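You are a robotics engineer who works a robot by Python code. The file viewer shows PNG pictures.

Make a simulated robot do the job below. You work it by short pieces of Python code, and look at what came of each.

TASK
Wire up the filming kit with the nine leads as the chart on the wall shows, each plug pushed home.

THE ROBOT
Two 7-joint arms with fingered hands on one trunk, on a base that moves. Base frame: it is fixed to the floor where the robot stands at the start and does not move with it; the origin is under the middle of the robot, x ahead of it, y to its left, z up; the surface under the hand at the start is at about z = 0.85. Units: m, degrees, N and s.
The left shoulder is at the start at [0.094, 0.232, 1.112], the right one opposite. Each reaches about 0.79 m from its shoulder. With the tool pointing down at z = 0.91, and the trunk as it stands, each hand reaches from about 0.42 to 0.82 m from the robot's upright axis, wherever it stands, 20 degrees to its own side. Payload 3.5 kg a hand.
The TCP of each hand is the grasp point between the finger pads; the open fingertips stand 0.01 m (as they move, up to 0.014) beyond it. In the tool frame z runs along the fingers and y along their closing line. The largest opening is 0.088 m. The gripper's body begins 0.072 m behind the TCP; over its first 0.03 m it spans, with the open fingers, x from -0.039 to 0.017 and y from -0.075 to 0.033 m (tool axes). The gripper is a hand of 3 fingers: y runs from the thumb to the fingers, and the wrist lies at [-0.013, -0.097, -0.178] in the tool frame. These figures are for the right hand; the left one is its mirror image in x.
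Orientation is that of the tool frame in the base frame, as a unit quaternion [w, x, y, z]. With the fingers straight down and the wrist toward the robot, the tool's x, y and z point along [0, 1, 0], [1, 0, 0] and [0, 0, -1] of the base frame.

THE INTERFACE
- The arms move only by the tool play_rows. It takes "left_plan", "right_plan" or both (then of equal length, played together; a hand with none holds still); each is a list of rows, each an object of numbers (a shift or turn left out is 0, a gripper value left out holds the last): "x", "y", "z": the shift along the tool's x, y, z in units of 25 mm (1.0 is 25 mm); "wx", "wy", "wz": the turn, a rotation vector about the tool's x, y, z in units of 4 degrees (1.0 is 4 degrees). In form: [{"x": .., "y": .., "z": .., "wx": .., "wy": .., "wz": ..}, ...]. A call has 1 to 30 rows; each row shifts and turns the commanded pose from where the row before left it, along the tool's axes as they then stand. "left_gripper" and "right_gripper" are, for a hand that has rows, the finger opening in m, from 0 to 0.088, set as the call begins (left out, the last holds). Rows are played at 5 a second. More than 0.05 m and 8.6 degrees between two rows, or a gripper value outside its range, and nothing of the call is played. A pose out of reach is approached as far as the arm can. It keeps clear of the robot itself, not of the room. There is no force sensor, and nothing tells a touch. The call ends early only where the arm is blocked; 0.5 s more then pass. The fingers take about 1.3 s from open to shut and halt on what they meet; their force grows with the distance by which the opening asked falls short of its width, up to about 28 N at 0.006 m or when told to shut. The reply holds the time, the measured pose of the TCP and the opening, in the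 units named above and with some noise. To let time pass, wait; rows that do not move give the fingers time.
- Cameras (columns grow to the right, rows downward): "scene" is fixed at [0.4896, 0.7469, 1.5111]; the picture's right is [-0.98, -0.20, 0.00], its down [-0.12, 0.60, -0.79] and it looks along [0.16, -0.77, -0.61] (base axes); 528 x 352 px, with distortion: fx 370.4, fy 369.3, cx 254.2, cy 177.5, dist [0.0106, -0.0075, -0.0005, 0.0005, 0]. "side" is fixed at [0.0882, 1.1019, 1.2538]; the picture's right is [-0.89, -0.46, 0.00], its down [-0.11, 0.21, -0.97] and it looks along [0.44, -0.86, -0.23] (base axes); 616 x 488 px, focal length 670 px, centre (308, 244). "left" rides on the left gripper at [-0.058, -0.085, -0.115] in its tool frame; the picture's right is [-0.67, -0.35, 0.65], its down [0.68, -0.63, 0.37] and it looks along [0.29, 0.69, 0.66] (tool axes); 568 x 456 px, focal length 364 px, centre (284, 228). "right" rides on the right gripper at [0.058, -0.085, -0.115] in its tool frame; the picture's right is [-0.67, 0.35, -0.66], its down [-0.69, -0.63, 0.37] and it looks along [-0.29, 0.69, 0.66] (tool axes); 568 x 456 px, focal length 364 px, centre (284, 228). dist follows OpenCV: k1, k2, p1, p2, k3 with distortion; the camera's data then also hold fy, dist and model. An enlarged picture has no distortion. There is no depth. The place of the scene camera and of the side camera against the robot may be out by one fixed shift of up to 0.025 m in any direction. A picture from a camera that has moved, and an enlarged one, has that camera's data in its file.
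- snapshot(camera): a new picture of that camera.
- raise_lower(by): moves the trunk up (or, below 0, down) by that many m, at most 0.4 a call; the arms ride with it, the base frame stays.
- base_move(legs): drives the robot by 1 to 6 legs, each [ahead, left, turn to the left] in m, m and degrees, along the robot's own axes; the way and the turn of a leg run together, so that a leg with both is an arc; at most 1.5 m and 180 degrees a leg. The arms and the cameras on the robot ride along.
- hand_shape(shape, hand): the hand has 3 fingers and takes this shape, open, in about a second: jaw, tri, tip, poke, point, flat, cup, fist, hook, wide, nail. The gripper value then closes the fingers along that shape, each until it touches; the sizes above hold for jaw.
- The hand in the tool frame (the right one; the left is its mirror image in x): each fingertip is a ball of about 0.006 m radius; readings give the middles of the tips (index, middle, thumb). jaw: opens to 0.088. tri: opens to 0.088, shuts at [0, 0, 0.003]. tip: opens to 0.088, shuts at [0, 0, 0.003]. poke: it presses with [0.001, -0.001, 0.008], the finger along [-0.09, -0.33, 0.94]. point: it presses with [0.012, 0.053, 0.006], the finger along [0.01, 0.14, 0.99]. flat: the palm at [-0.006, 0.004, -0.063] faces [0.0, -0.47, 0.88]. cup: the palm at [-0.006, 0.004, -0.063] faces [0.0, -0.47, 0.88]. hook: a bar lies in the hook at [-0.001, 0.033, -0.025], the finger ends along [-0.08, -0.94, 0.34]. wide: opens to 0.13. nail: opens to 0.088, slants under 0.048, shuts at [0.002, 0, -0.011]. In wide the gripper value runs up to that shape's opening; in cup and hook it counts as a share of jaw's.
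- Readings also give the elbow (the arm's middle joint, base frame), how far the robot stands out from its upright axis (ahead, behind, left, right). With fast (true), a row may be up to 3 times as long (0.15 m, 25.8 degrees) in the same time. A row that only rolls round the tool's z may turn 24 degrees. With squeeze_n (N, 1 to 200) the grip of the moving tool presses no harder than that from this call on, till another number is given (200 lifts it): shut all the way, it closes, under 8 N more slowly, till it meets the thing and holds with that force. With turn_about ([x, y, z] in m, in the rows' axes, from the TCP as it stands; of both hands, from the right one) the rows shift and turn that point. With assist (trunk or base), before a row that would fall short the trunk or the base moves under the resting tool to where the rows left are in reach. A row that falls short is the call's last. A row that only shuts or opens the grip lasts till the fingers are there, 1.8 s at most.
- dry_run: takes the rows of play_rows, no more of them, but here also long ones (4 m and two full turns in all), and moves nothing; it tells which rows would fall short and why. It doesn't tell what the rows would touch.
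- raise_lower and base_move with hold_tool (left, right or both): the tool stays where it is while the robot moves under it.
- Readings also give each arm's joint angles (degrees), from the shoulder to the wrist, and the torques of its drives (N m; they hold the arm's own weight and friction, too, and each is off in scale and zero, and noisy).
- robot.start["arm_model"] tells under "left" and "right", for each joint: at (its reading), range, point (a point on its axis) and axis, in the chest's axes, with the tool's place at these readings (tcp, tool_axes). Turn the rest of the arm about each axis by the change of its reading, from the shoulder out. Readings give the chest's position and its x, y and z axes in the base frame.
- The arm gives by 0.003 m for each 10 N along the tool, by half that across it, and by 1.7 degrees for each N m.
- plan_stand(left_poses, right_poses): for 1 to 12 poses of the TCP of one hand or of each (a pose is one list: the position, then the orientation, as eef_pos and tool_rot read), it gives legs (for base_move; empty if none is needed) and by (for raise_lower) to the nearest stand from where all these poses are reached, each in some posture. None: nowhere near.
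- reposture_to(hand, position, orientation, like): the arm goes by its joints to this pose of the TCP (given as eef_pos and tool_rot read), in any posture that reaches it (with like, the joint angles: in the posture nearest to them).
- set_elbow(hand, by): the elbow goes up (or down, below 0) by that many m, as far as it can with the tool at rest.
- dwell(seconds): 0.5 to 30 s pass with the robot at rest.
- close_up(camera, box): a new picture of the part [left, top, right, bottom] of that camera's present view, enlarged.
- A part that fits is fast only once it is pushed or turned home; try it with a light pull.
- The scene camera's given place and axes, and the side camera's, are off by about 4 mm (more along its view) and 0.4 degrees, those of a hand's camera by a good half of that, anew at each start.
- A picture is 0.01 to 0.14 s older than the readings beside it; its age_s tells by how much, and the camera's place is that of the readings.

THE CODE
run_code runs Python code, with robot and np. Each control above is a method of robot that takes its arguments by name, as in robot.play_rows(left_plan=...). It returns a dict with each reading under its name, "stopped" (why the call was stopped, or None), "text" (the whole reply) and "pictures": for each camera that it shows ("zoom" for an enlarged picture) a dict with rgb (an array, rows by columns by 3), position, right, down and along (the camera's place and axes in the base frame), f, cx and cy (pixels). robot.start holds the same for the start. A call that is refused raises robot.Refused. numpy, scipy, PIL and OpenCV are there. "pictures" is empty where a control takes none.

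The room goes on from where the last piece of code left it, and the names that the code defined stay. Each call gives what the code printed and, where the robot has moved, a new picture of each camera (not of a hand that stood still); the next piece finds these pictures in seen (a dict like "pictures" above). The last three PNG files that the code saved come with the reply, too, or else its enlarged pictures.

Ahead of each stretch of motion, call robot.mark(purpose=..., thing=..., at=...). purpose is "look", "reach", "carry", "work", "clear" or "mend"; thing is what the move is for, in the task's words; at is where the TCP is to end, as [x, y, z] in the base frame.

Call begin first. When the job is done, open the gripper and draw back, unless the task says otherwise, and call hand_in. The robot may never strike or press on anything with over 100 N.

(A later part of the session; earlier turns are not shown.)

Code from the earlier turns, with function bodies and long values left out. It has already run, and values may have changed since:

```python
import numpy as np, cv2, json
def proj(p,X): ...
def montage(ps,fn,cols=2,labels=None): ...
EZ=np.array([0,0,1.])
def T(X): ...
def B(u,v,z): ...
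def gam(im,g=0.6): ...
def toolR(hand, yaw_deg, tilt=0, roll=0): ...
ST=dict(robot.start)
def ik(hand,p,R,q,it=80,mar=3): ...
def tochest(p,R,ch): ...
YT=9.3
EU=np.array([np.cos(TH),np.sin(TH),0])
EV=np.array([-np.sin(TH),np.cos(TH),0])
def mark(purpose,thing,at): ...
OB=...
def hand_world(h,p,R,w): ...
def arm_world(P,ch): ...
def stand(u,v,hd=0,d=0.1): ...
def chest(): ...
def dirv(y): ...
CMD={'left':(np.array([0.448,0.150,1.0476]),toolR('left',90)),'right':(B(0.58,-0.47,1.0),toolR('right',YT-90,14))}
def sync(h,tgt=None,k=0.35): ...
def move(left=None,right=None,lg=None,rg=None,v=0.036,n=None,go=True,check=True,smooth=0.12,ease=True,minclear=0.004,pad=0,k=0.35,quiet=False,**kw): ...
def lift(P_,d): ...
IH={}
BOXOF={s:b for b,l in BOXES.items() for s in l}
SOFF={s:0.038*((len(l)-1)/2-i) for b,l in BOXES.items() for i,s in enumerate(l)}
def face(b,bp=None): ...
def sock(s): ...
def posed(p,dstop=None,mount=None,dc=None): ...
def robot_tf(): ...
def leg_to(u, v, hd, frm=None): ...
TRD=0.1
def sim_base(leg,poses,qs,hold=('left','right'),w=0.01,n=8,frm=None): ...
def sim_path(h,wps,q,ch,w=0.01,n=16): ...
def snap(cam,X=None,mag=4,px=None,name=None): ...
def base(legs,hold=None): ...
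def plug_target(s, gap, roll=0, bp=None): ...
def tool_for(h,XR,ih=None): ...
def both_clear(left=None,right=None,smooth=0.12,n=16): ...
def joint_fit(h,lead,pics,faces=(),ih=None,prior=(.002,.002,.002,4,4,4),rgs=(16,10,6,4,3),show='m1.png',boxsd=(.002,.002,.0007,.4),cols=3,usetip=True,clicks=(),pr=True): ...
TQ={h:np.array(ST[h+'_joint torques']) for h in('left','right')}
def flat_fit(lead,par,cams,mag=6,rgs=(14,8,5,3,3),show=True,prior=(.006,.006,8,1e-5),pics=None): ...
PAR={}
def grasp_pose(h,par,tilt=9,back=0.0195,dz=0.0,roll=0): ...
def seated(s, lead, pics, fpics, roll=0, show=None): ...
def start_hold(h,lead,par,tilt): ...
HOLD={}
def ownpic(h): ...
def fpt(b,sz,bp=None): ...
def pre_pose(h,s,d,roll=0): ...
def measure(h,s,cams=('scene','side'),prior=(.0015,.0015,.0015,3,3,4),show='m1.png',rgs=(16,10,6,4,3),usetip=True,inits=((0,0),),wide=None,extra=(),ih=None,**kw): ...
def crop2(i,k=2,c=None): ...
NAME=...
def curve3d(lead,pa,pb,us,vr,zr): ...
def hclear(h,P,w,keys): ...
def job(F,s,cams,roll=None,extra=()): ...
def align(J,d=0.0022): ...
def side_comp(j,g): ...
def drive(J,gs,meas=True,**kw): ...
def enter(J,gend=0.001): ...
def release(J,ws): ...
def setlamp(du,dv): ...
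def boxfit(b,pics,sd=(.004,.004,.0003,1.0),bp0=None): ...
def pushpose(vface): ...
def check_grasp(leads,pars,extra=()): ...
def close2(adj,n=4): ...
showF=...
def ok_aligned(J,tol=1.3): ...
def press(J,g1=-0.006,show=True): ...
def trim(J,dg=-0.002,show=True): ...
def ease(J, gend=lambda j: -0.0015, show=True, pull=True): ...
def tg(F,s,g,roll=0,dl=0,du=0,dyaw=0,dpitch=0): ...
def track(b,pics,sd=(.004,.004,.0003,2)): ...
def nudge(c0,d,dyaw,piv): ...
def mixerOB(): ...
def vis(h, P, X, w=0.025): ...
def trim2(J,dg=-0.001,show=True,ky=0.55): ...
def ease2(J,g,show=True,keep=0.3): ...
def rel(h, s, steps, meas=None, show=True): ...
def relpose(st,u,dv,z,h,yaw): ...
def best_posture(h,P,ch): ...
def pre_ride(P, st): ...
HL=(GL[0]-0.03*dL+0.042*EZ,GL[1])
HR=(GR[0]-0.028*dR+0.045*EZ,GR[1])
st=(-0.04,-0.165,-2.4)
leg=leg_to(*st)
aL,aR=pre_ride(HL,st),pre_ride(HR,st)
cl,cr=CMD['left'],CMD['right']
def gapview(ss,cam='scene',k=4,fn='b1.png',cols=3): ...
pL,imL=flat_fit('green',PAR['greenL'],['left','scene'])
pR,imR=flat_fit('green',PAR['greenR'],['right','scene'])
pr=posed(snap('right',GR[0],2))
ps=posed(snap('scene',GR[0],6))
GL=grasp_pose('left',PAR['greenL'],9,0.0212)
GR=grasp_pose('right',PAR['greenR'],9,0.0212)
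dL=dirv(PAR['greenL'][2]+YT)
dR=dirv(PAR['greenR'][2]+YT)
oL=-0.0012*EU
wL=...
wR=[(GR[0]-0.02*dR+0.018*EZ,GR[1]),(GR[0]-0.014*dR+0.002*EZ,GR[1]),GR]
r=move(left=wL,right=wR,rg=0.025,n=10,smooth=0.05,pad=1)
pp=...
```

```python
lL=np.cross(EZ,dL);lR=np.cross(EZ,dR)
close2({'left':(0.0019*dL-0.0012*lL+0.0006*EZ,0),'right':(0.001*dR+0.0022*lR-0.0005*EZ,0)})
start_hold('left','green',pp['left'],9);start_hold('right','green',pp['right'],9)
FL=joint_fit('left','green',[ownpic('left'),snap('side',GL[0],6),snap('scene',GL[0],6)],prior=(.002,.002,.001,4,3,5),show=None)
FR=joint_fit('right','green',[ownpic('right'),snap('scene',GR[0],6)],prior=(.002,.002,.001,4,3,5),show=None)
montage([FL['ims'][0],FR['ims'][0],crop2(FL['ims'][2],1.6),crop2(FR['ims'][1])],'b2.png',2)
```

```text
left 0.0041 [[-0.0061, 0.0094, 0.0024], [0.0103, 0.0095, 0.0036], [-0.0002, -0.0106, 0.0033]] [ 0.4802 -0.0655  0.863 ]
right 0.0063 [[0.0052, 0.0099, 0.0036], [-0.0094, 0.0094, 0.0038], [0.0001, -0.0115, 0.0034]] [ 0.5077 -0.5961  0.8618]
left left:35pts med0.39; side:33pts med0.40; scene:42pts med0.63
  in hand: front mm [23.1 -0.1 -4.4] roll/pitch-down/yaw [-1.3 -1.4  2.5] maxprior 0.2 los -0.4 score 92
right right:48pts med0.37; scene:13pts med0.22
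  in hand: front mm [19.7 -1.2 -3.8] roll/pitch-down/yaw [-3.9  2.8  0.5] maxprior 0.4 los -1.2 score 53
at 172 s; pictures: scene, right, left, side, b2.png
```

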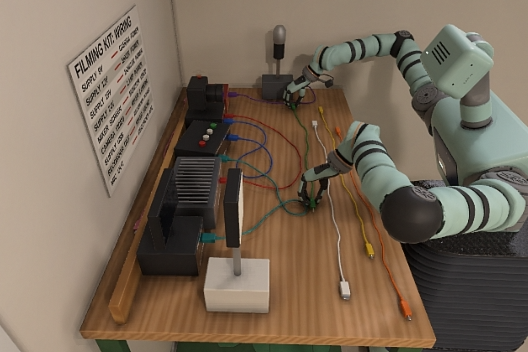

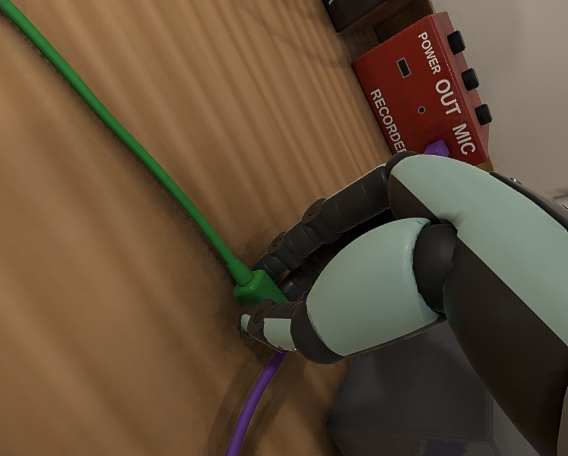

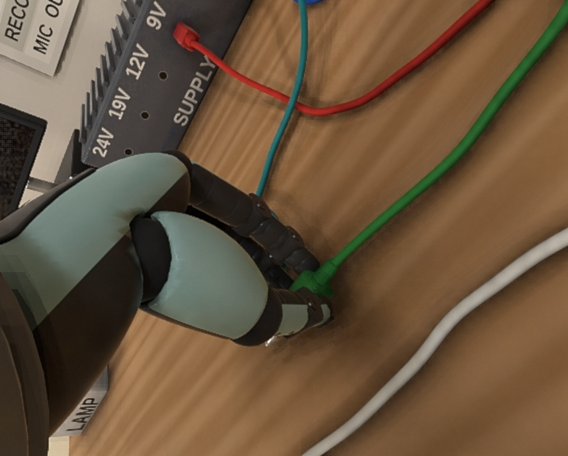

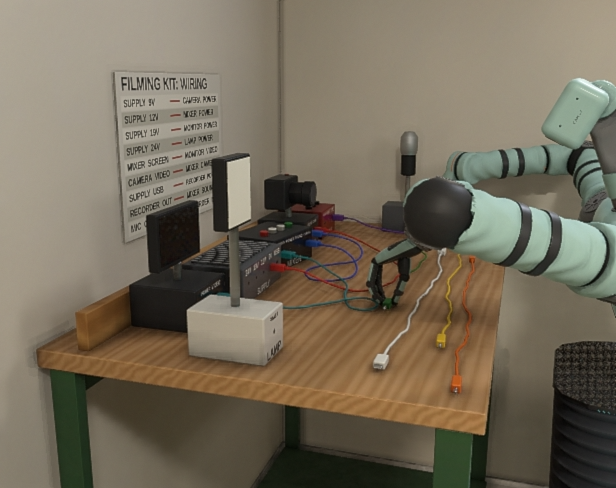

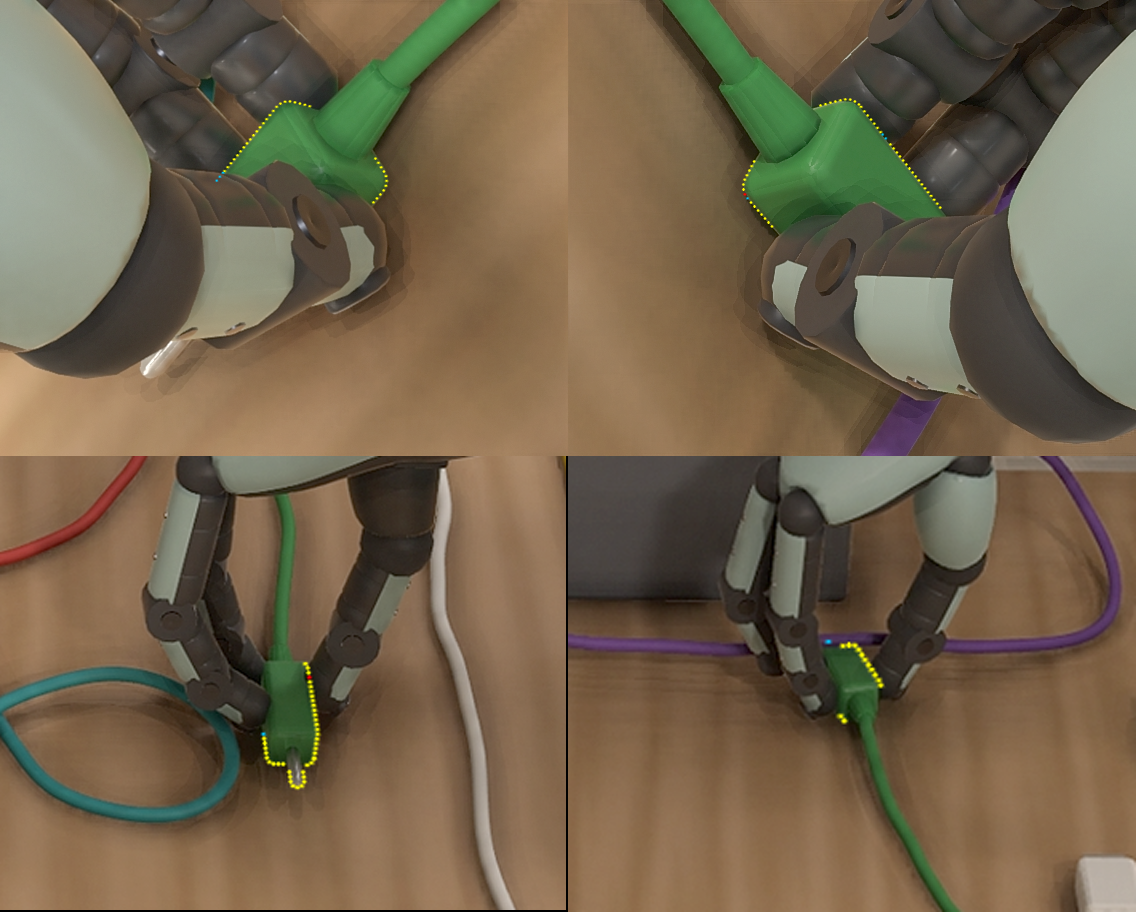

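```python
IH['left']=FL['ih'];IH['right']=FR['ih']
OB['micpole']=(0.553,0.571,-0.712,-0.694,0.92,1.06);OB['michead']=(0.541,0.583,-0.724,-0.682,1.04,1.122)
st=(0.03,-0.24,-1.0);leg=leg_to(*st);RR=-38;RL=-6
PR=pre_pose('right','rec_out',0.007,RR);PL=pre_pose('left','mx_sound',0.007,RL);c,n_,l_=face('mx')
AR=(PR[0]-0.04*EU+0.018*EZ+0.008*EV,PR[1]);AL=(PL[0]-0.03*n_+0.03*EZ,PL[1])
aR,aL=pre_ride(AR,st),pre_ride(AL,st);print(T(aL[0]),T(aR[0]),leg)
cl,cr=CMD['left'],CMD['right']
wR=[(cr[0]-0.018*dR+0.002*EZ,cr[1]),(cr[0]-0.042*dR+0.016*EZ,cr[1]),(B(0.54,-0.52,0.915),toolR('right',YT-42,9,RR*0.5)),aR]
wL=[(cl[0]+0.03*EZ-0.006*EV,cl[1]),(B(0.53,-0.13,0.925),toolR('left',YT+40,9,RL*0.5)),aL]
print(both_clear(wL,wR));move(left=wL,right=wR,go=False,smooth=0.08,v=0.03)
ch=chest();qs={h:sim_path(h,[CMD[h]]+w,ST[h+'_joint angles'],ch,0.009) for h,w in(('left',wL),('right',wR))}
o=sim_base(leg,{'left':aL,'right':aR},qs,hold=(),w=0.009);ch=stand(*st,TRD)
sim_path('right',[AR,PR,tool_for('right',plug_target('rec_out',-0.009,RR))],o['right'][0],ch,0.009);sim_path('left',[AL,PL,tool_for('left',plug_target('mx_sound',-0.009,RL))],o['left'][0],ch,0.009)
print(hclear('left',tool_for('left',plug_target('mx_sound',0,RL)),0.009,['plug_mx_cam','plug_mx_screen','buttons']),hclear('right',tool_for('right',plug_target('rec_out',0,RR)),0.009,['plug_rec_mic','cambase','lens2','knobs','plug_cam_power']))
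```

```text
[ 0.5788 -0.2084  0.9259] [ 0.5815 -0.5134  0.9106] [0.07605866113363219, -0.0745387393787675, 1.5000000000000009]
(0.196, 16)
left: hand (0.1115, 'plug_mx_screen', 0, 23) arm (0.0738, 'table', 3, 21) joint margin (16, 4, 0) ikerr 0.0002 end [106.  37. -49.  68. 135. -95. -22.] sw -108
right: hand (0.0633, 'mic', 0, 0) arm (0.0359, 'sidewall', 5, 0) joint margin (28, 4, 3) ikerr 0.0002 end [  98.   68.  -47.   79.  132. -127.  -21.] sw 107
23 rows; ['every row is in reach']
  left: hand (0.1121, 'plug_mx_screen', 0, 16) arm (0.0743, 'table', 3, 14) joint margin (16, 4, 0) ikerr 0.0001 end [106.  37. -49.  68. 136. -94. -22.] sw -108
  right: hand (0.0636, 'mic', 0, 0) arm (0.0359, 'sidewall', 5, 0) joint margin (28, 4, 2) ikerr 0.0001 end [  98.   68.  -47.   79.  132. -127.  -21.] sw 107
 base: left hand (0.0388, 'plug_mx_cam', 0) arm (0.073, 'table', 1) margin (28, 5) ikerr 0.0001 [106.  37. -49.  67. 136. -95. -22.] sw -108 end [ 0.6535 -0.2689  0.9259]
 base: right hand (0.0474, 'plug_rec_mic', 24) arm (0.0216, 'michead', 8) margin (33, 5) ikerr 0.0000 [  98.   67.  -47.   78.  131. -127.  -21.] sw 107 end [ 0.6641 -0.5737  0.9106]
  right: hand (-0.0035, 'rec', 0, 16) arm (0.0187, 'michead', 8, 6) joint margin (33, 5, 0) ikerr 0.0002 end [ 102.   53.  -46.   50.  118. -125.  -38.] sw 115
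  left: hand (-0.0072, 'mixerC', 4, 16) arm (0.0691, 'table', 2, 9) joint margin (28, 5, 0) ikerr 0.0002 end [111.  25. -48.  37. 135. -99. -38.] sw -112
{'plug_mx_cam': 0.0083, 'plug_mx_screen': 0.0315, 'buttons': 0.0449} {'plug_rec_mic': 0.0161, 'cambase': 0.029, 'lens2': 0.0543, 'knobs': 0.0365, 'plug_cam_power': 0.0594}
at 172 s; pictures: scene, side
```

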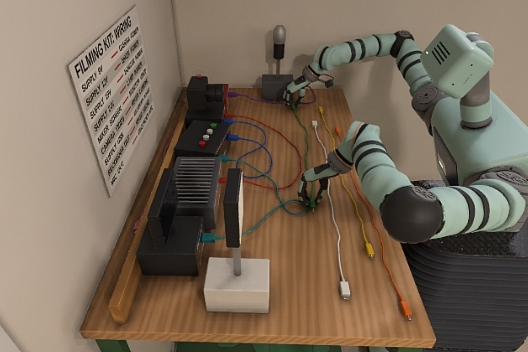

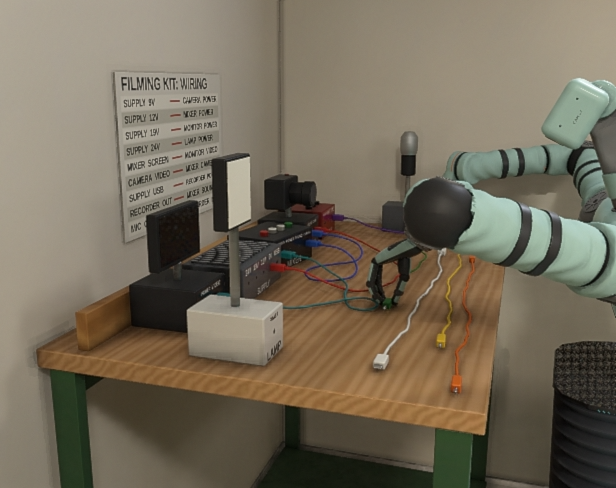

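```python
mark('carry','green lead to RECORDER OUT and MIXER SOUND',PR[0])
r=move(left=wL,right=wR,smooth=0.08,v=0.033)
def ride_ok(leg,w=0.01,lim=0.012,hold=()):
    import io,contextlib
    f=io.StringIO()
    with contextlib.redirect_stdout(f): sim_base(leg,{h:CMD[h] for h in CMD},{h:ST[h+'_joint angles'] for h in CMD},hold=hold,w=w)
    t=f.getvalue();print(t);import re
    return all(float(x)>lim for x in re.findall(r'(?:hand|arm) \((-?[\d.]+)',t))
if r and ride_ok(leg_to(*st)):
    base([leg_to(*st)])
    r=move(left=[(PL[0]-0.014*n_+0.012*EZ,PL[1]),PL],right=[(PR[0]-0.016*EU+0.005*EZ,PR[1]),PR],pad=1,n=6)
    if r:
        for h in CMD: TQ[h]=np.array(ST[h+'_joint torques'])
        FR=measure('right','rec_out',cams=('scene','side','left'),prior=(.0015,.0015,.0015,3,3,3),show=None,inits=((0,0),(3,0),(-3,0),(0,3),(0,-3)));showF(FR)
        FL=measure('left','mx_sound',cams=('scene','side','right'),prior=(.0015,.0015,.0015,3,3,3),show=None,inits=((0,0),(3,0),(-3,0),(0,3),(0,-3)));showF(FL,'b2.png')
```

```text
left: hand (0.1115, 'plug_mx_screen', 0, 21) arm (0.0739, 'table', 3, 19) joint margin (16, 4, 0) ikerr 0.0002 end [106.  37. -49.  68. 135. -94. -22.] sw -108
right: hand (0.0633, 'mic', 0, 0) arm (0.0359, 'sidewall', 5, 0) joint margin (28, 4, 3) ikerr 0.0002 end [  98.   68.  -47.   79.  132. -127.  -21.] sw 107
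21 rows; ['every row is in reach']
left at [ 0.5806 -0.2106  0.9279] err mm [ 1.8 -2.2  2. ] deg 0.32 w 0.0038 q [106.3, 37.8, -48.2, 69.3, 135.0, -94.6, -20.3] elbow [0.4126 0.1023 0.9961]
right at [ 0.5791 -0.5158  0.9082] err mm [-2.4 -2.4 -2.4] deg 0.31 w 0.0048 q [97.5, 69.0, -47.0, 80.7, 132.3, -126.4, -20.0] elbow [ 0.3091 -0.6115  1.0057]
 base: left hand (0.0382, 'plug_mx_cam', 0) arm (0.0727, 'table', 1) margin (29, 5) ikerr 0.0000 [106.  37. -48.  66. 135. -95. -22.] sw -109 end [ 0.6542 -0.2697  0.9266]
 base: right hand (0.0471, 'plug_rec_mic', 24) arm (0.0214, 'michead', 8) margin (33, 5) ikerr 0.0000 [  98.   67.  -47.   78.  131. -127.  -21.] sw 107 end [ 0.6634 -0.5746  0.9097]

stand [ 0.0296 -0.2393 -1.1   ] stands out [0.686, 0.257, 0.361, 0.506]
left: hand (0.013, 'plug_mx_cam', 2, 6) arm (0.0657, 'table', 5, 6) joint margin (29, 5, 0) ikerr 0.0001 end [105.  32. -48.  58. 133. -95. -29.] sw -110
right: hand (0.0175, 'plug_rec_mic', 24, 6) arm (0.0156, 'michead', 8, 3) joint margin (32, 5, 0) ikerr 0.0001 end [  98.   61.  -46.   66.  125. -126.  -29.] sw 111
6 rows; ['every row is in reach']
left at [ 0.6832 -0.2759  0.8956] err mm [ 0.2 -1.7 -0.3] deg 0.32 w 0.0038 q [105.3, 32.6, -48.0, 58.8, 132.9, -94.9, -27.9] elbow [0.482  0.0156 0.9793]
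right at [ 0.7045 -0.5807  0.8922] err mm [ 0.4  1.  -0.4] deg 0.15 w 0.0048 q [98.5, 61.2, -46.4, 66.5, 125.1, -125.8, -28.6] elbow [ 0.4184 -0.6521  0.9973]
right right:51pts med0.29; left:2pts med0.06; right/rec:5f rms0.13
  in hand: front mm [20.1 -0.5 -3.9] roll/pitch-down/yaw [-4.1  2.1  0.9] maxprior 0.8 los -0.2 score 46 [46, 44, 44, 45, 43]
  tip vs rec_out: depth -6.39 left -1.55 up -0.94 mm | yaw 0.8 pitch-up 0.3 roll -38.4 | sd [0.69 0.27 1.44 0.53 2.15 1.19]
left left:36pts med0.39; scene:38pts med0.52; side:51pts med0.30; left/mx:10f rms0.15; scene/mx:5f rms0.29; side/mx:5f rms0.13
  in hand: front mm [22.5 -0.  -4.7] roll/pitch-down/yaw [-0.9  0.9  1.2] maxprior 0.6 los 0.5 score 103 [103, 102, 101, 102, 101]
  tip vs mx_sound: depth -6.67 left 1.14 up -1.13 mm | yaw -1.0 pitch-up -2.0 roll -5.5 | sd [0.21 0.52 0.28 0.75 0.41 1.21]
at 181 s; pictures: scene, right, left, side, b1.png, b2.png
```

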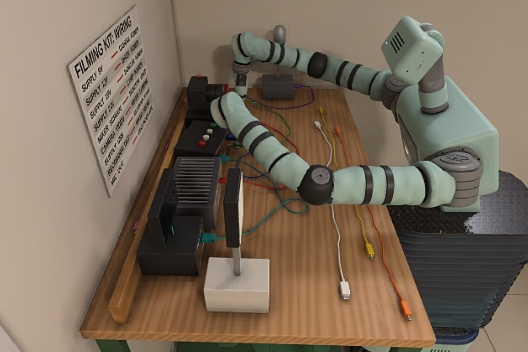

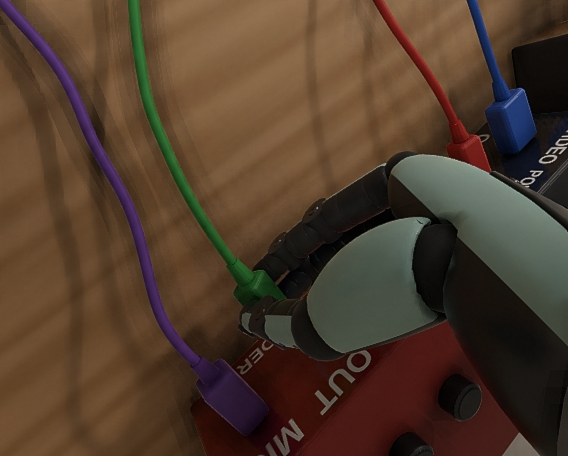

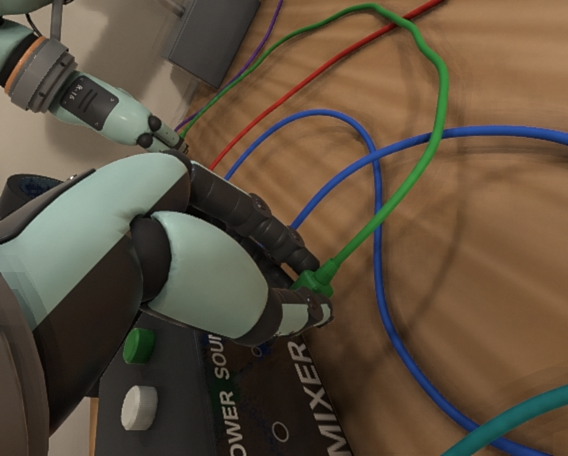

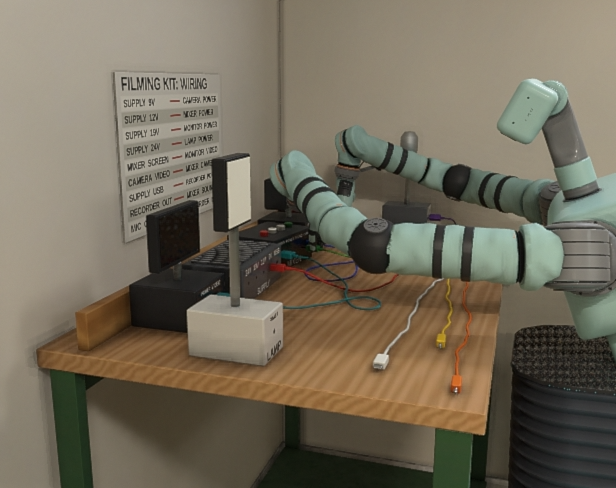

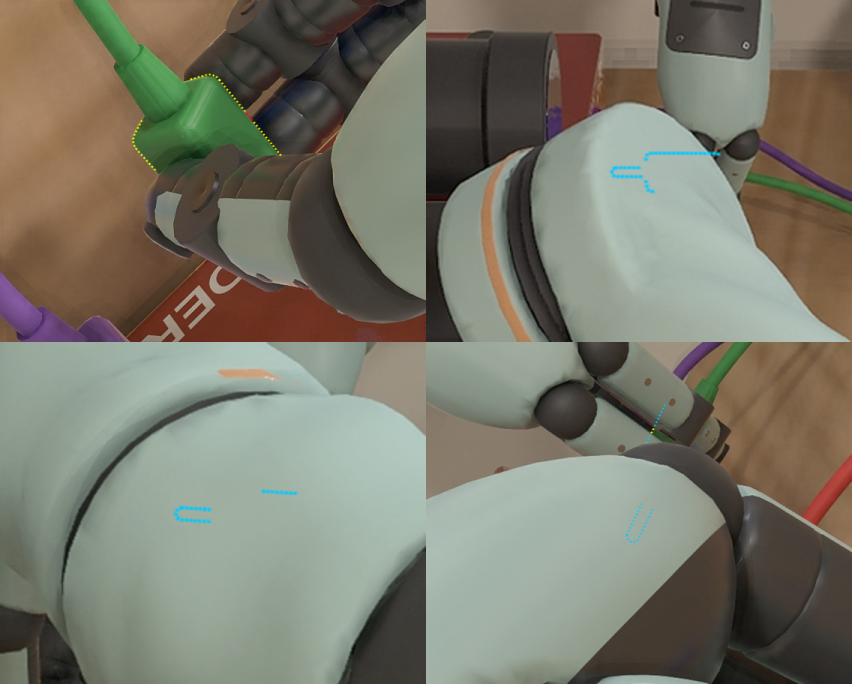

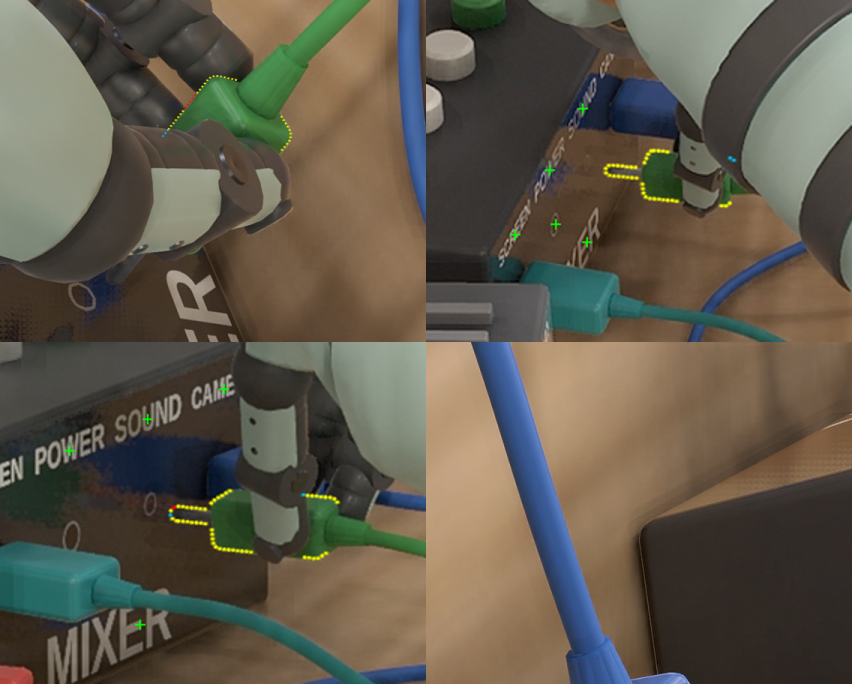

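```python
J=[job(FL,'mx_sound',('scene','side'))]
align(J,0.0025)
G=J[0]['G'];X,R=G['plug'];tipX=X+R[:,0]*0.014
p=snap('left',tipX,6);q=posed(p,G['ds']['left']);im=gam(p['rgb']).copy()
for Y,col in((tipX,(255,255,0)),(X+R[:,0]*0.007,(255,255,0)),(fpt('mx',[SOFF['mx_sound'],0],G['bp']['mx']),(0,255,0))):
    u=proj(q,Y);cv2.drawMarker(im,(int(round(u[0])),int(round(u[1]))),col,cv2.MARKER_CROSS,9,1)
montage([im,gam(snap('right',sock('cam_video')-0.008*EU-0.01*EV,6)['rgb'],0.6)],'b2.png',2)
```

```text
left reading minus command mm [ 3.   0.9 -0.9] deg 0.26 w 0.0038 force [-1.1  1.1  0.8]
left left:35pts med0.45; scene:38pts med0.86; side:52pts med0.57; left/mx:8f rms0.20; scene/mx:4f rms0.35; side/mx:4f rms0.26
  in hand: front mm [22.5 -0.5 -5.2] roll/pitch-down/yaw [-0.8  1.9  0.4] maxprior 0.9 los 0.9 score 94 
  tip vs mx_sound: depth -1.31 left -0.46 up -0.88 mm | yaw -0.9 pitch-up -1.0 roll -5.2 | sd [0.23 0.46 0.26 0.7  0.4  0.98]
  box [  0.7293  -0.2654   0.891  -10.5907]
at 182 s; pictures: scene, left, side, b1.png, b2.png
```

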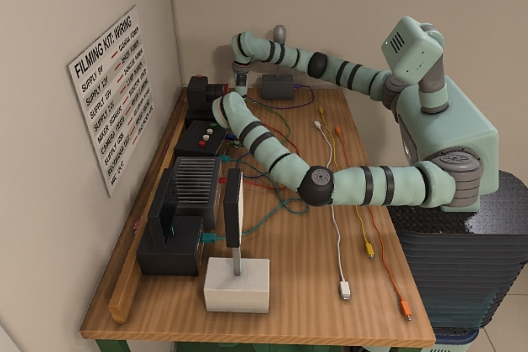

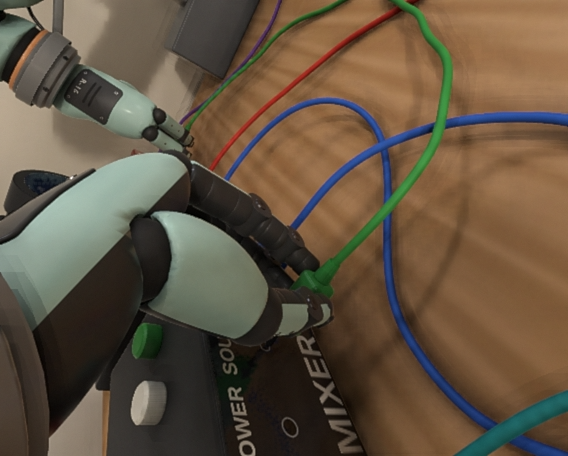

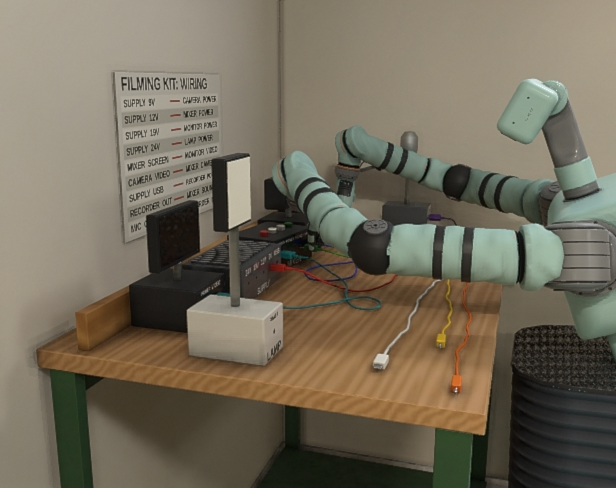

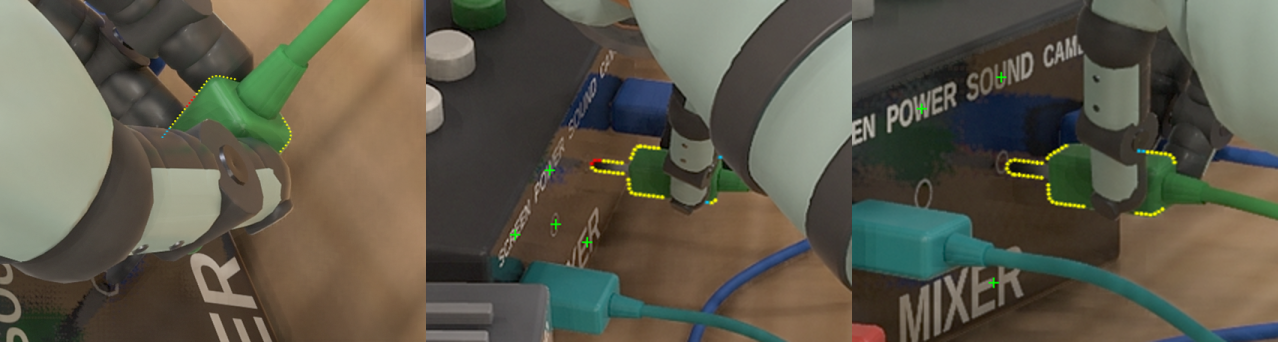

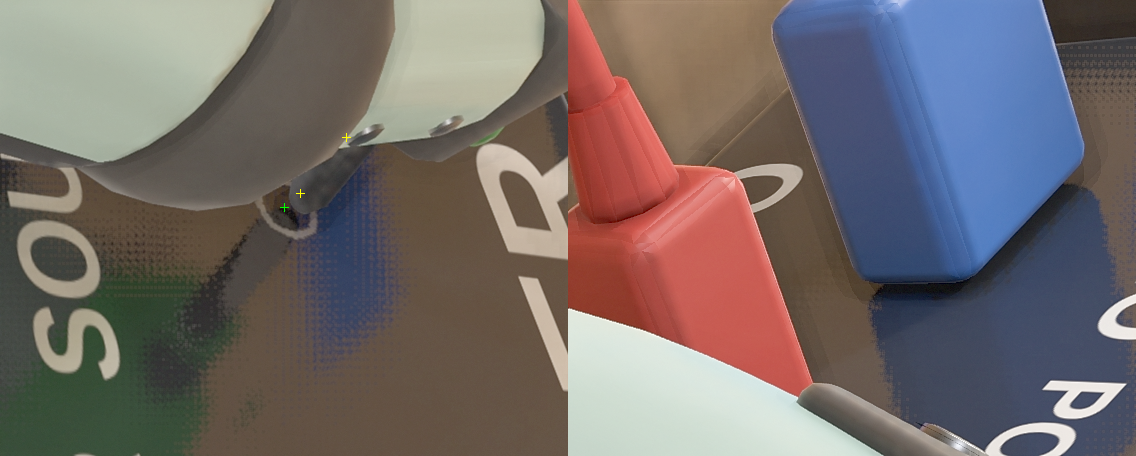

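```python
J[0]['dl']=-0.0006;J[0]['dl0']=-0.0006
def enter(J,gend=0.001):
    n=max(max(3,int(np.ceil((j['tl']-gend)/0.0035))+1) for j in J)
    mark('work',' and '.join(f"{HOLD[j['h']]} plug into {NAME[j['s']]}" for j in J),tg(J[0]['F'],J[0]['s'],0,J[0]['roll'])[0])
    drive(J,lambda j:np.linspace(j['tl']+min(0.0012,-j['F']['off'][0]/1000),gend,n))
enter(J)
if J[0]['G']['off'][0]>7: press(J,-0.005)
```

```text
left reading minus command mm [-2.1  0.9 -0.5] deg 0.27 w 0.0042 force [ 7.8 -2.4 -0.5]
left left:36pts med0.35; scene:23pts med0.64; side:34pts med0.39; left/mx:7f rms0.13; scene/mx:4f rms0.30; side/mx:4f rms0.10
  in hand: front mm [21.6 -0.2 -5.6] roll/pitch-down/yaw [-1.3  2.5  1.8] maxprior 0.6 los 0.0 score 77 
  tip vs mx_sound: depth 8.42 left -0.64 up -0.18 mm | yaw 1.0 pitch-up -0.9 roll -6.2 | sd [0.23 0.56 0.35 0.85 0.55 1.15]
  box [  0.7287  -0.266    0.8908 -10.5358]
left reading minus command mm [-1.4 -0.8  1.4] deg 0.16 w 0.0042 force [10.  -1.7 -0.4]
left left:38pts med0.41; scene:23pts med0.65; side:29pts med0.34; left/mx:6f rms0.18; scene/mx:4f rms0.25; side/mx:4f rms0.20
  in hand: front mm [20.5 -0.  -5.8] roll/pitch-down/yaw [-0.6  3.1  2.5] maxprior 0.6 los -0.0 score 74 
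  tip vs mx_sound: depth 13.42 left 0.05 up -0.16 mm | yaw 1.2 pitch-up -1.5 roll -5.5 | sd [0.21 0.29 0.22 0.71 0.5  1.14]
  box [  0.7293  -0.2662   0.8911 -10.1476]
at 184 s; pictures: scene, left, side, b1.png
```

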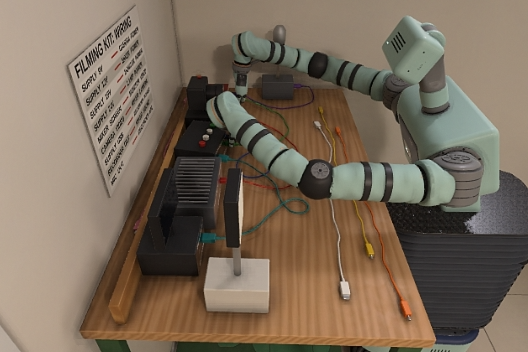

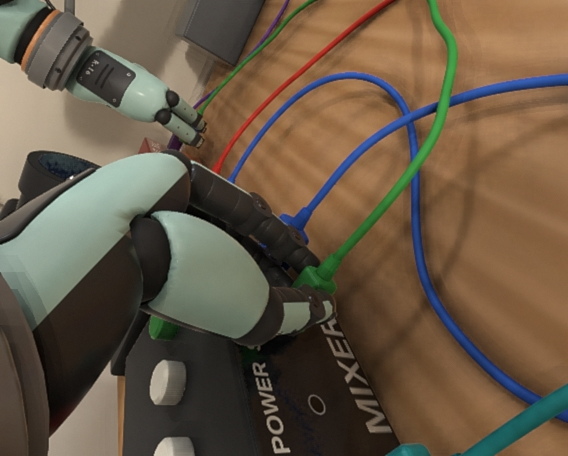

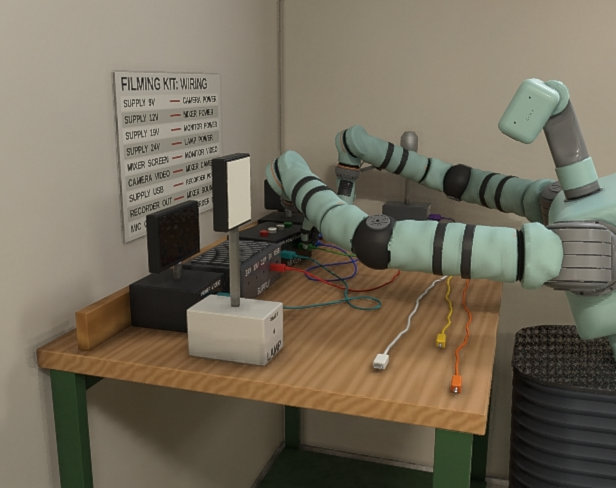

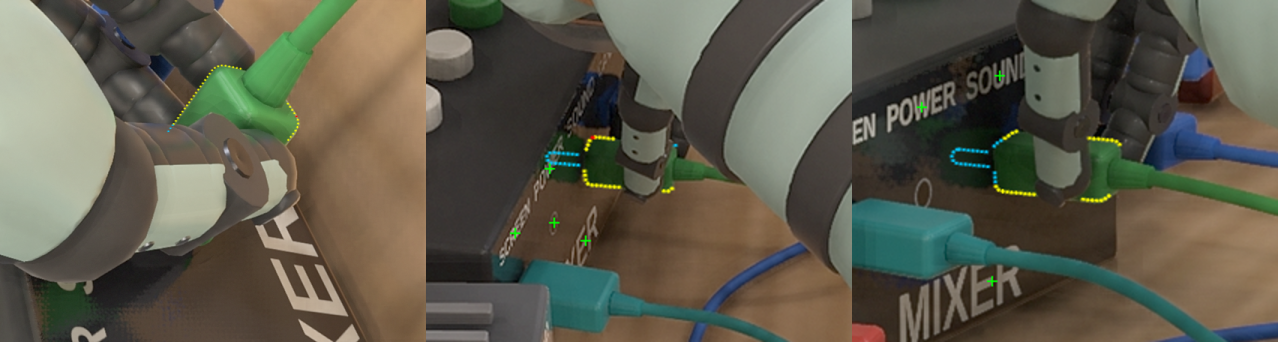

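```python
trim2(J,-0.0025,show=False)
gapview(['mx_sound'],fn=None)
if J[0]['G']['off'][0]>13.85:
    ease2(J,-0.0005)
montage(gapview(['mx_sound'],fn=None)+gapview(['mx_sound'],'side',3,fn=None),'b2.png',2)
```

```text
left to [-0.0075  0.0012 -0.0007 -0.6644] shift [ 2.7  0.7 -0.7]
left reading minus command mm [-3.  -1.9  0.2] deg 0.39 w 0.0035 force [13.6 -1.1 -0.5]
left left:39pts med0.36; scene:18pts med0.66; side:24pts med0.39; left/mx:7f rms0.11; scene/mx:5f rms0.18; side/mx:4f rms0.17
  in hand: front mm [20.1 -0.4 -5.7] roll/pitch-down/yaw [-0.3  3.   1.4] maxprior 1.1 los 0.3 score 67 
  tip vs mx_sound: depth 14.05 left -0.28 up -0.24 mm | yaw -0.6 pitch-up -1.5 roll -5.3 | sd [0.24 0.3  0.24 0.76 0.56 1.17]
  box [  0.7293  -0.2671   0.891  -10.1339]
left reading minus command mm [ 2.1  0.2 -1.5] deg 0.07 w 0.0033 force [-0.6  0.  -2.5]
left left:35pts med0.33; scene:17pts med0.59; side:25pts med0.41; left/mx:6f rms0.09; scene/mx:4f rms0.15; side/mx:4f rms0.16
  in hand: front mm [22.7 -0.7 -5.1] roll/pitch-down/yaw [-0.2  2.3  0.2] maxprior 0.7 los -0.1 score 65 
  tip vs mx_sound: depth 14.01 left -0.23 up -0.05 mm | yaw -0.9 pitch-up -0.3 roll -5.1 | sd [0.24 0.3  0.24 0.76 0.56 1.14]
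  box [  0.7293  -0.2664   0.8909 -10.1317]
at 185 s; pictures: scene, side, b1.png, b2.png
```

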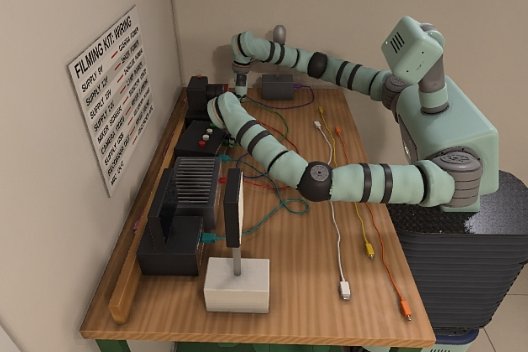

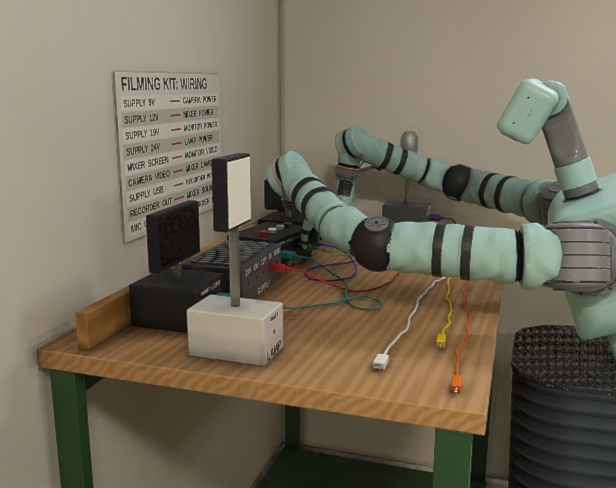

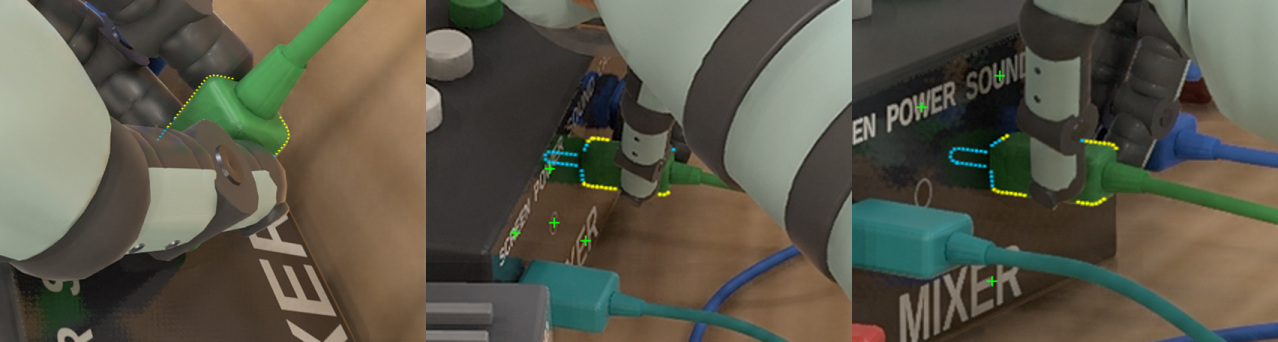

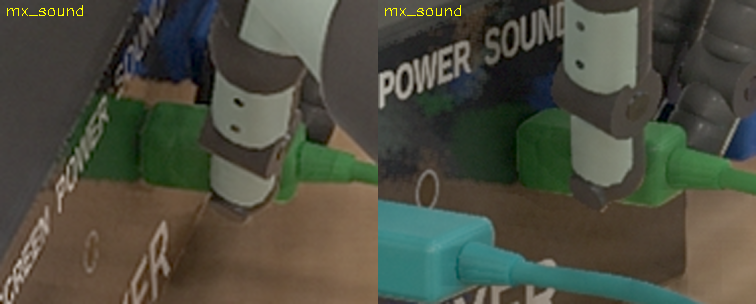

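```python
release(J,(0.019,))
pL,imL=flat_fit('white',[0.438,0.205,90],['scene','side']);pR,imR=flat_fit('white',[0.4376,-0.4857,-90],['scene'])
PAR['whiteL'],PAR['whiteR']=pL,pR
GL=grasp_pose('left',pL,9,0.021);GR=grasp_pose('right',pR,9,0.021)
for st in[(-0.08,-0.14,-1),(-0.12,-0.14,-1),(-0.10,-0.10,-1),(-0.10,-0.17,-1)]:
    ch=stand(*st,TRD);print(st)
    sim_path('left',[relpose(st,0.60,0.05,0.96,'left',15),lift(GL,0.04),GL],[106,50,-50,90,125,-92,10],ch,0.026)
    sim_path('right',[relpose(st,0.62,-0.26,0.95,'right',-25),lift(GR,0.04),GR],[98,75,-48,90,125,-105,5],ch,0.026)
montage([crop2(imL[0]),crop2(imL[1]),crop2(imR[0])],'b2.png',3)
```

```text
left w 0.0183 [[-0.0066, 0.0159, 0.0033], [0.0105, 0.0163, 0.0025], [0.0, -0.0176, 0.0036]] at [ 0.7034 -0.2814  0.8931] vs cmd mm [ 1.4 -0.6 -2.6]
mx moved [-0.0001 -0.0015 -0.0001  0.1583]
white [ 0.4393  0.2115 88.2354] [35, 48]
white [  0.4374  -0.4835 -88.5998] [2]
(-0.08, -0.14, -1)
  left: hand (0.1066, 'lamp', 6, 12) arm (0.0997, 'table', 4, 0) joint margin (12, 4, 16) ikerr 0.0001 end [ 85. 107. -57. 132.  93. -79.  76.] sw -82
  right: hand (0.1623, 'plug_mx_cam', 2, 0) arm (0.0686, 'sidewall', 5, 16) joint margin (13, 4, 16) ikerr 0.0002 end [ 80. 101. -49. 131.  94. -85.  79.] sw 85
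(-0.12, -0.14, -1)
  left: hand (0.1089, 'lamp', 6, 13) arm (0.1057, 'table', 4, 0) joint margin (21, 4, 15) ikerr 0.0002 end [ 86. 100. -57. 123.  93. -81.  73.] sw -85
  right: hand (0.1932, 'michead', 49, 0) arm (0.0766, 'sidewall', 5, 16) joint margin (22, 4, 15) ikerr 0.0002 end [ 84.  94. -51. 122.  93. -87.  76.] sw 88
(-0.1, -0.1, -1)
  left: hand (0.1078, 'lamp', 6, 13) arm (0.1015, 'table', 4, 0) joint margin (14, 4, 16) ikerr 0.0001 end [ 92.  97. -60. 130.  94. -89.  85.] sw -84
  right: hand (0.1745, 'plug_mx_cam', 1, 0) arm (0.106, 'sidewall', 5, 16) joint margin (20, 4, 16) ikerr 0.0002 end [ 76. 103. -48. 124.  94. -77.  68.] sw 84
(-0.1, -0.17, -1)
  left: hand (0.1079, 'lamp', 6, 13) arm (0.1015, 'table', 4, 0) joint margin (19, 4, 15) ikerr 0.0001 end [ 82. 108. -56. 125.  93. -73.  67.] sw -82
  right: hand (0.1571, 'michead', 49, 0) arm (0.0508, 'sidewall', 5, 16) joint margin (16, 4, 15) ikerr 0.0002 end [ 87.  92. -53. 128.  94. -93.  85.] sw 87
at 187 s; pictures: scene, left, side, b2.png
```

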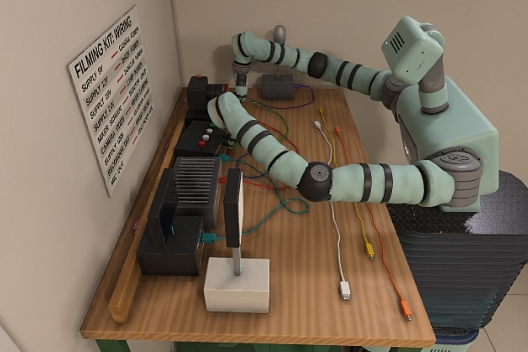

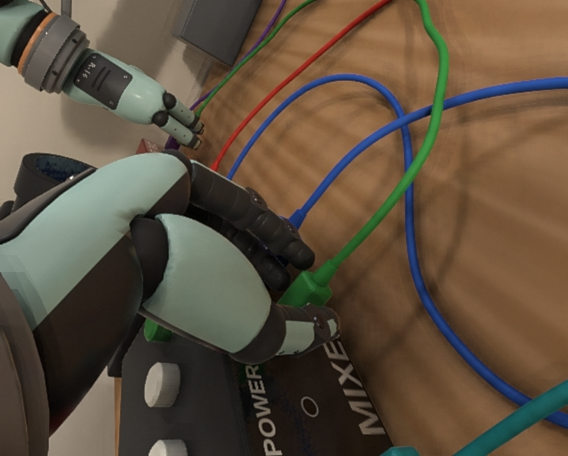

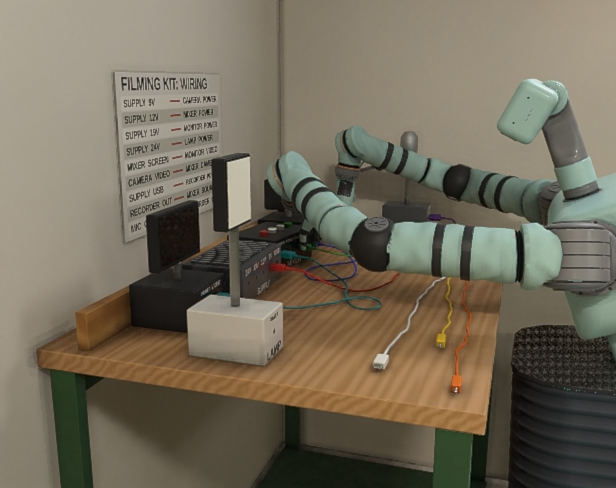

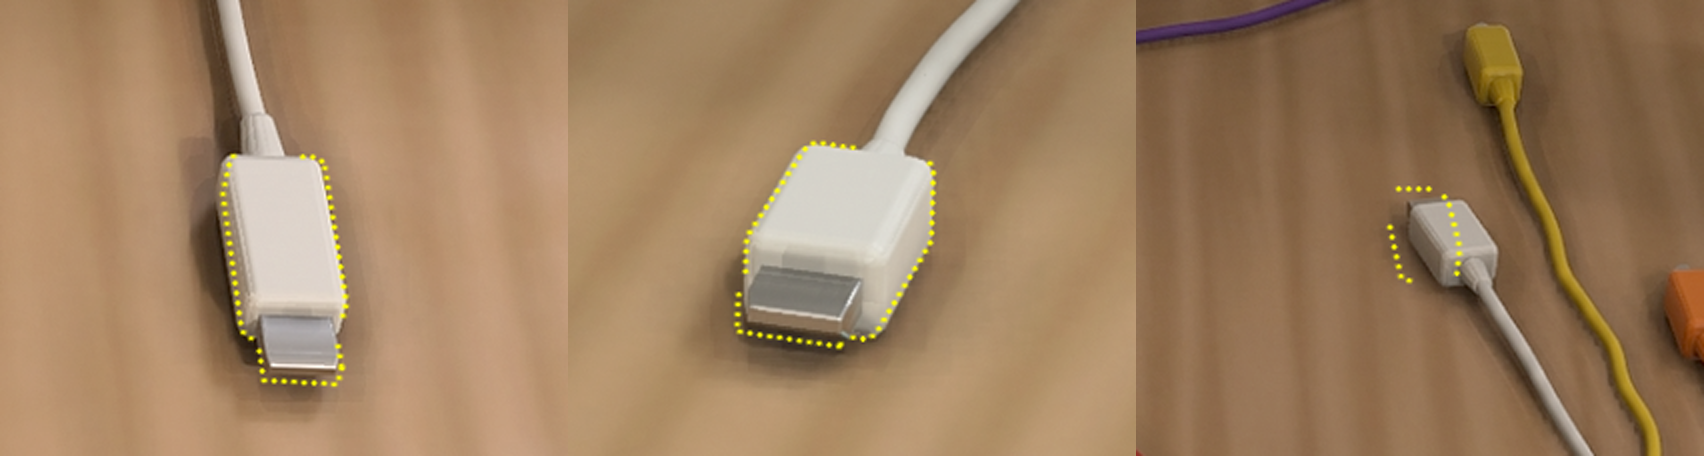

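```python
Xs=sock('mic')-0.012*EU
ps=[snap('scene',Xs,6),snap('side',Xs,6)]
ims,bp=seated('mic','purple',ps,ps,roll=-50)
montage(gapview(['mic'],'scene',6,fn=None)+gapview(['mic'],'side',5,fn=None)+[cv2.resize(crop2(ims[1],4),(378,304))],'b2.png',3)
pR,imR=flat_fit('white',[0.429,-0.478,-78],['scene']);PAR['whiteR']=pR
```

```text
mic/purple: gap 0.86 +- 0.54 mm, roll -58, pts [14, 27] face [1] box [ 0.5026 -0.7041  0.891  -0.0096]
white [  0.4318  -0.4796 -76.8458] [12]
at 187 s; pictures: b2.png
```

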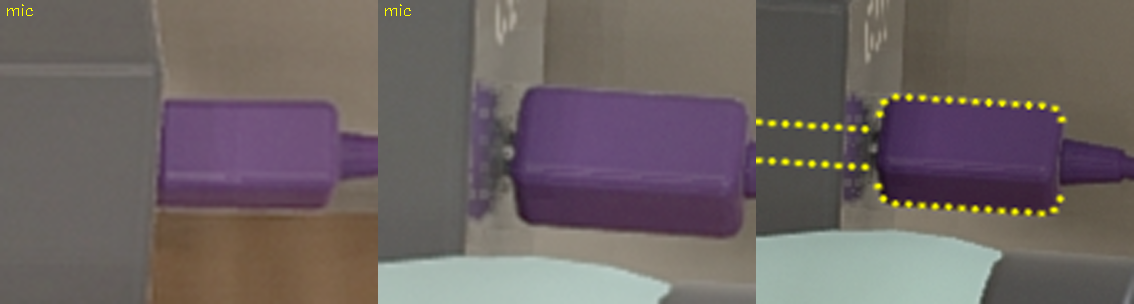

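```python
OB['michead']=(0.541,0.583,-0.724,-0.682,0.995,1.122)
def los_clear(cam,X,h,P,q=None,ch=None):
    o=np.array(posed(snap0[cam])['position']);ch=ch or chest();q,e,Pp=ik(h,*tochest(*P,ch),np.array(ST[h+'_joint angles']) if q is None else q,mar=1)
    Sp=np.r_[hand_world(h,*P,0.02),arm_world(Pp,ch)];d=(X-o)/np.linalg.norm(X-o);cc=Sp[:,:3]-o;t=cc@d
    return round(float((np.sqrt(np.maximum((cc*cc).sum(1)-t*t,0))-Sp[:,3]).min()),3)
snap0={c:snap(c,Xs,6) for c in('scene','side')}
cl=CMD['left'];sync('left');cl=CMD['left'];c,n_,l_=face('mx');WLp=(B(0.50,-0.16,0.975),toolR('left',YT+20,9))
wL=[(cl[0]-0.016*n_+0.02*EZ,cl[1]),(cl[0]-0.06*n_+0.06*EZ,cl[1]),WLp]
q=sim_path('left',[cl]+wL,ST['left_joint angles'],chest(),0.019);print([los_clear(c,sock('rec_out')-0.008*EU,'left',WLp,q) for c in('scene','side')])
mark('clear','green plug in MIXER SOUND',WLp[0])
r=move(left=wL,minclear=-0.003,smooth=0.08)
if r:
    FR=measure('right','rec_out',cams=('scene','side'),extra=('cam',),prior=(.0015,.0015,.0015,3,3,3),show=None,ih=FR['ih'],inits=((0,0),(3,0),(-3,0),(0,3),(0,-3)));showF(FR)
```

```text
left: hand (-0.0013, 'plug_mx_sound', 12, 1) arm (0.0648, 'table', 5, 0) joint margin (20, 4, 16) ikerr 0.0002 end [110.  74. -50. 124. 126. -85.  35.] sw -91
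[0.177, 0.052]
left: hand (-0.0021, 'plug_mx_sound', 12, 1) arm (0.0648, 'table', 5, 0) joint margin (20, 4, 10) ikerr 0.0002 end [111.  74. -50. 124. 126. -85.  35.] sw -91
10 rows; ['every row is in reach']
left at [ 0.4989 -0.1582  0.9766] err mm [-1.1  1.8  1.6] deg 0.23 w 0.0181 q [111.1, 74.4, -49.8, 124.8, 127.0, -85.1, 35.3] elbow [0.3911 0.1912 1.0651]
right right:51pts med0.30; scene:23pts med0.30; side:16pts med0.60; right/rec:5f rms0.11; scene/rec:1f rms0.37; side/rec:5f rms0.26; scene/cam:2f rms0.56; side/cam:2f rms0.11
  in hand: front mm [20.  -0.9 -3.4] roll/pitch-down/yaw [-4.4  1.3  0.2] maxprior 0.5 los -0.0 score 76 [76, 75, 76, 75, 54]
  tip vs rec_out: depth -6.61 left -0.70 up -0.14 mm | yaw 0.5 pitch-up 1.5 roll -38.7 | sd [0.28 0.21 0.28 0.38 0.77 1.26]
at 190 s; pictures: scene, left, side, b1.png
```

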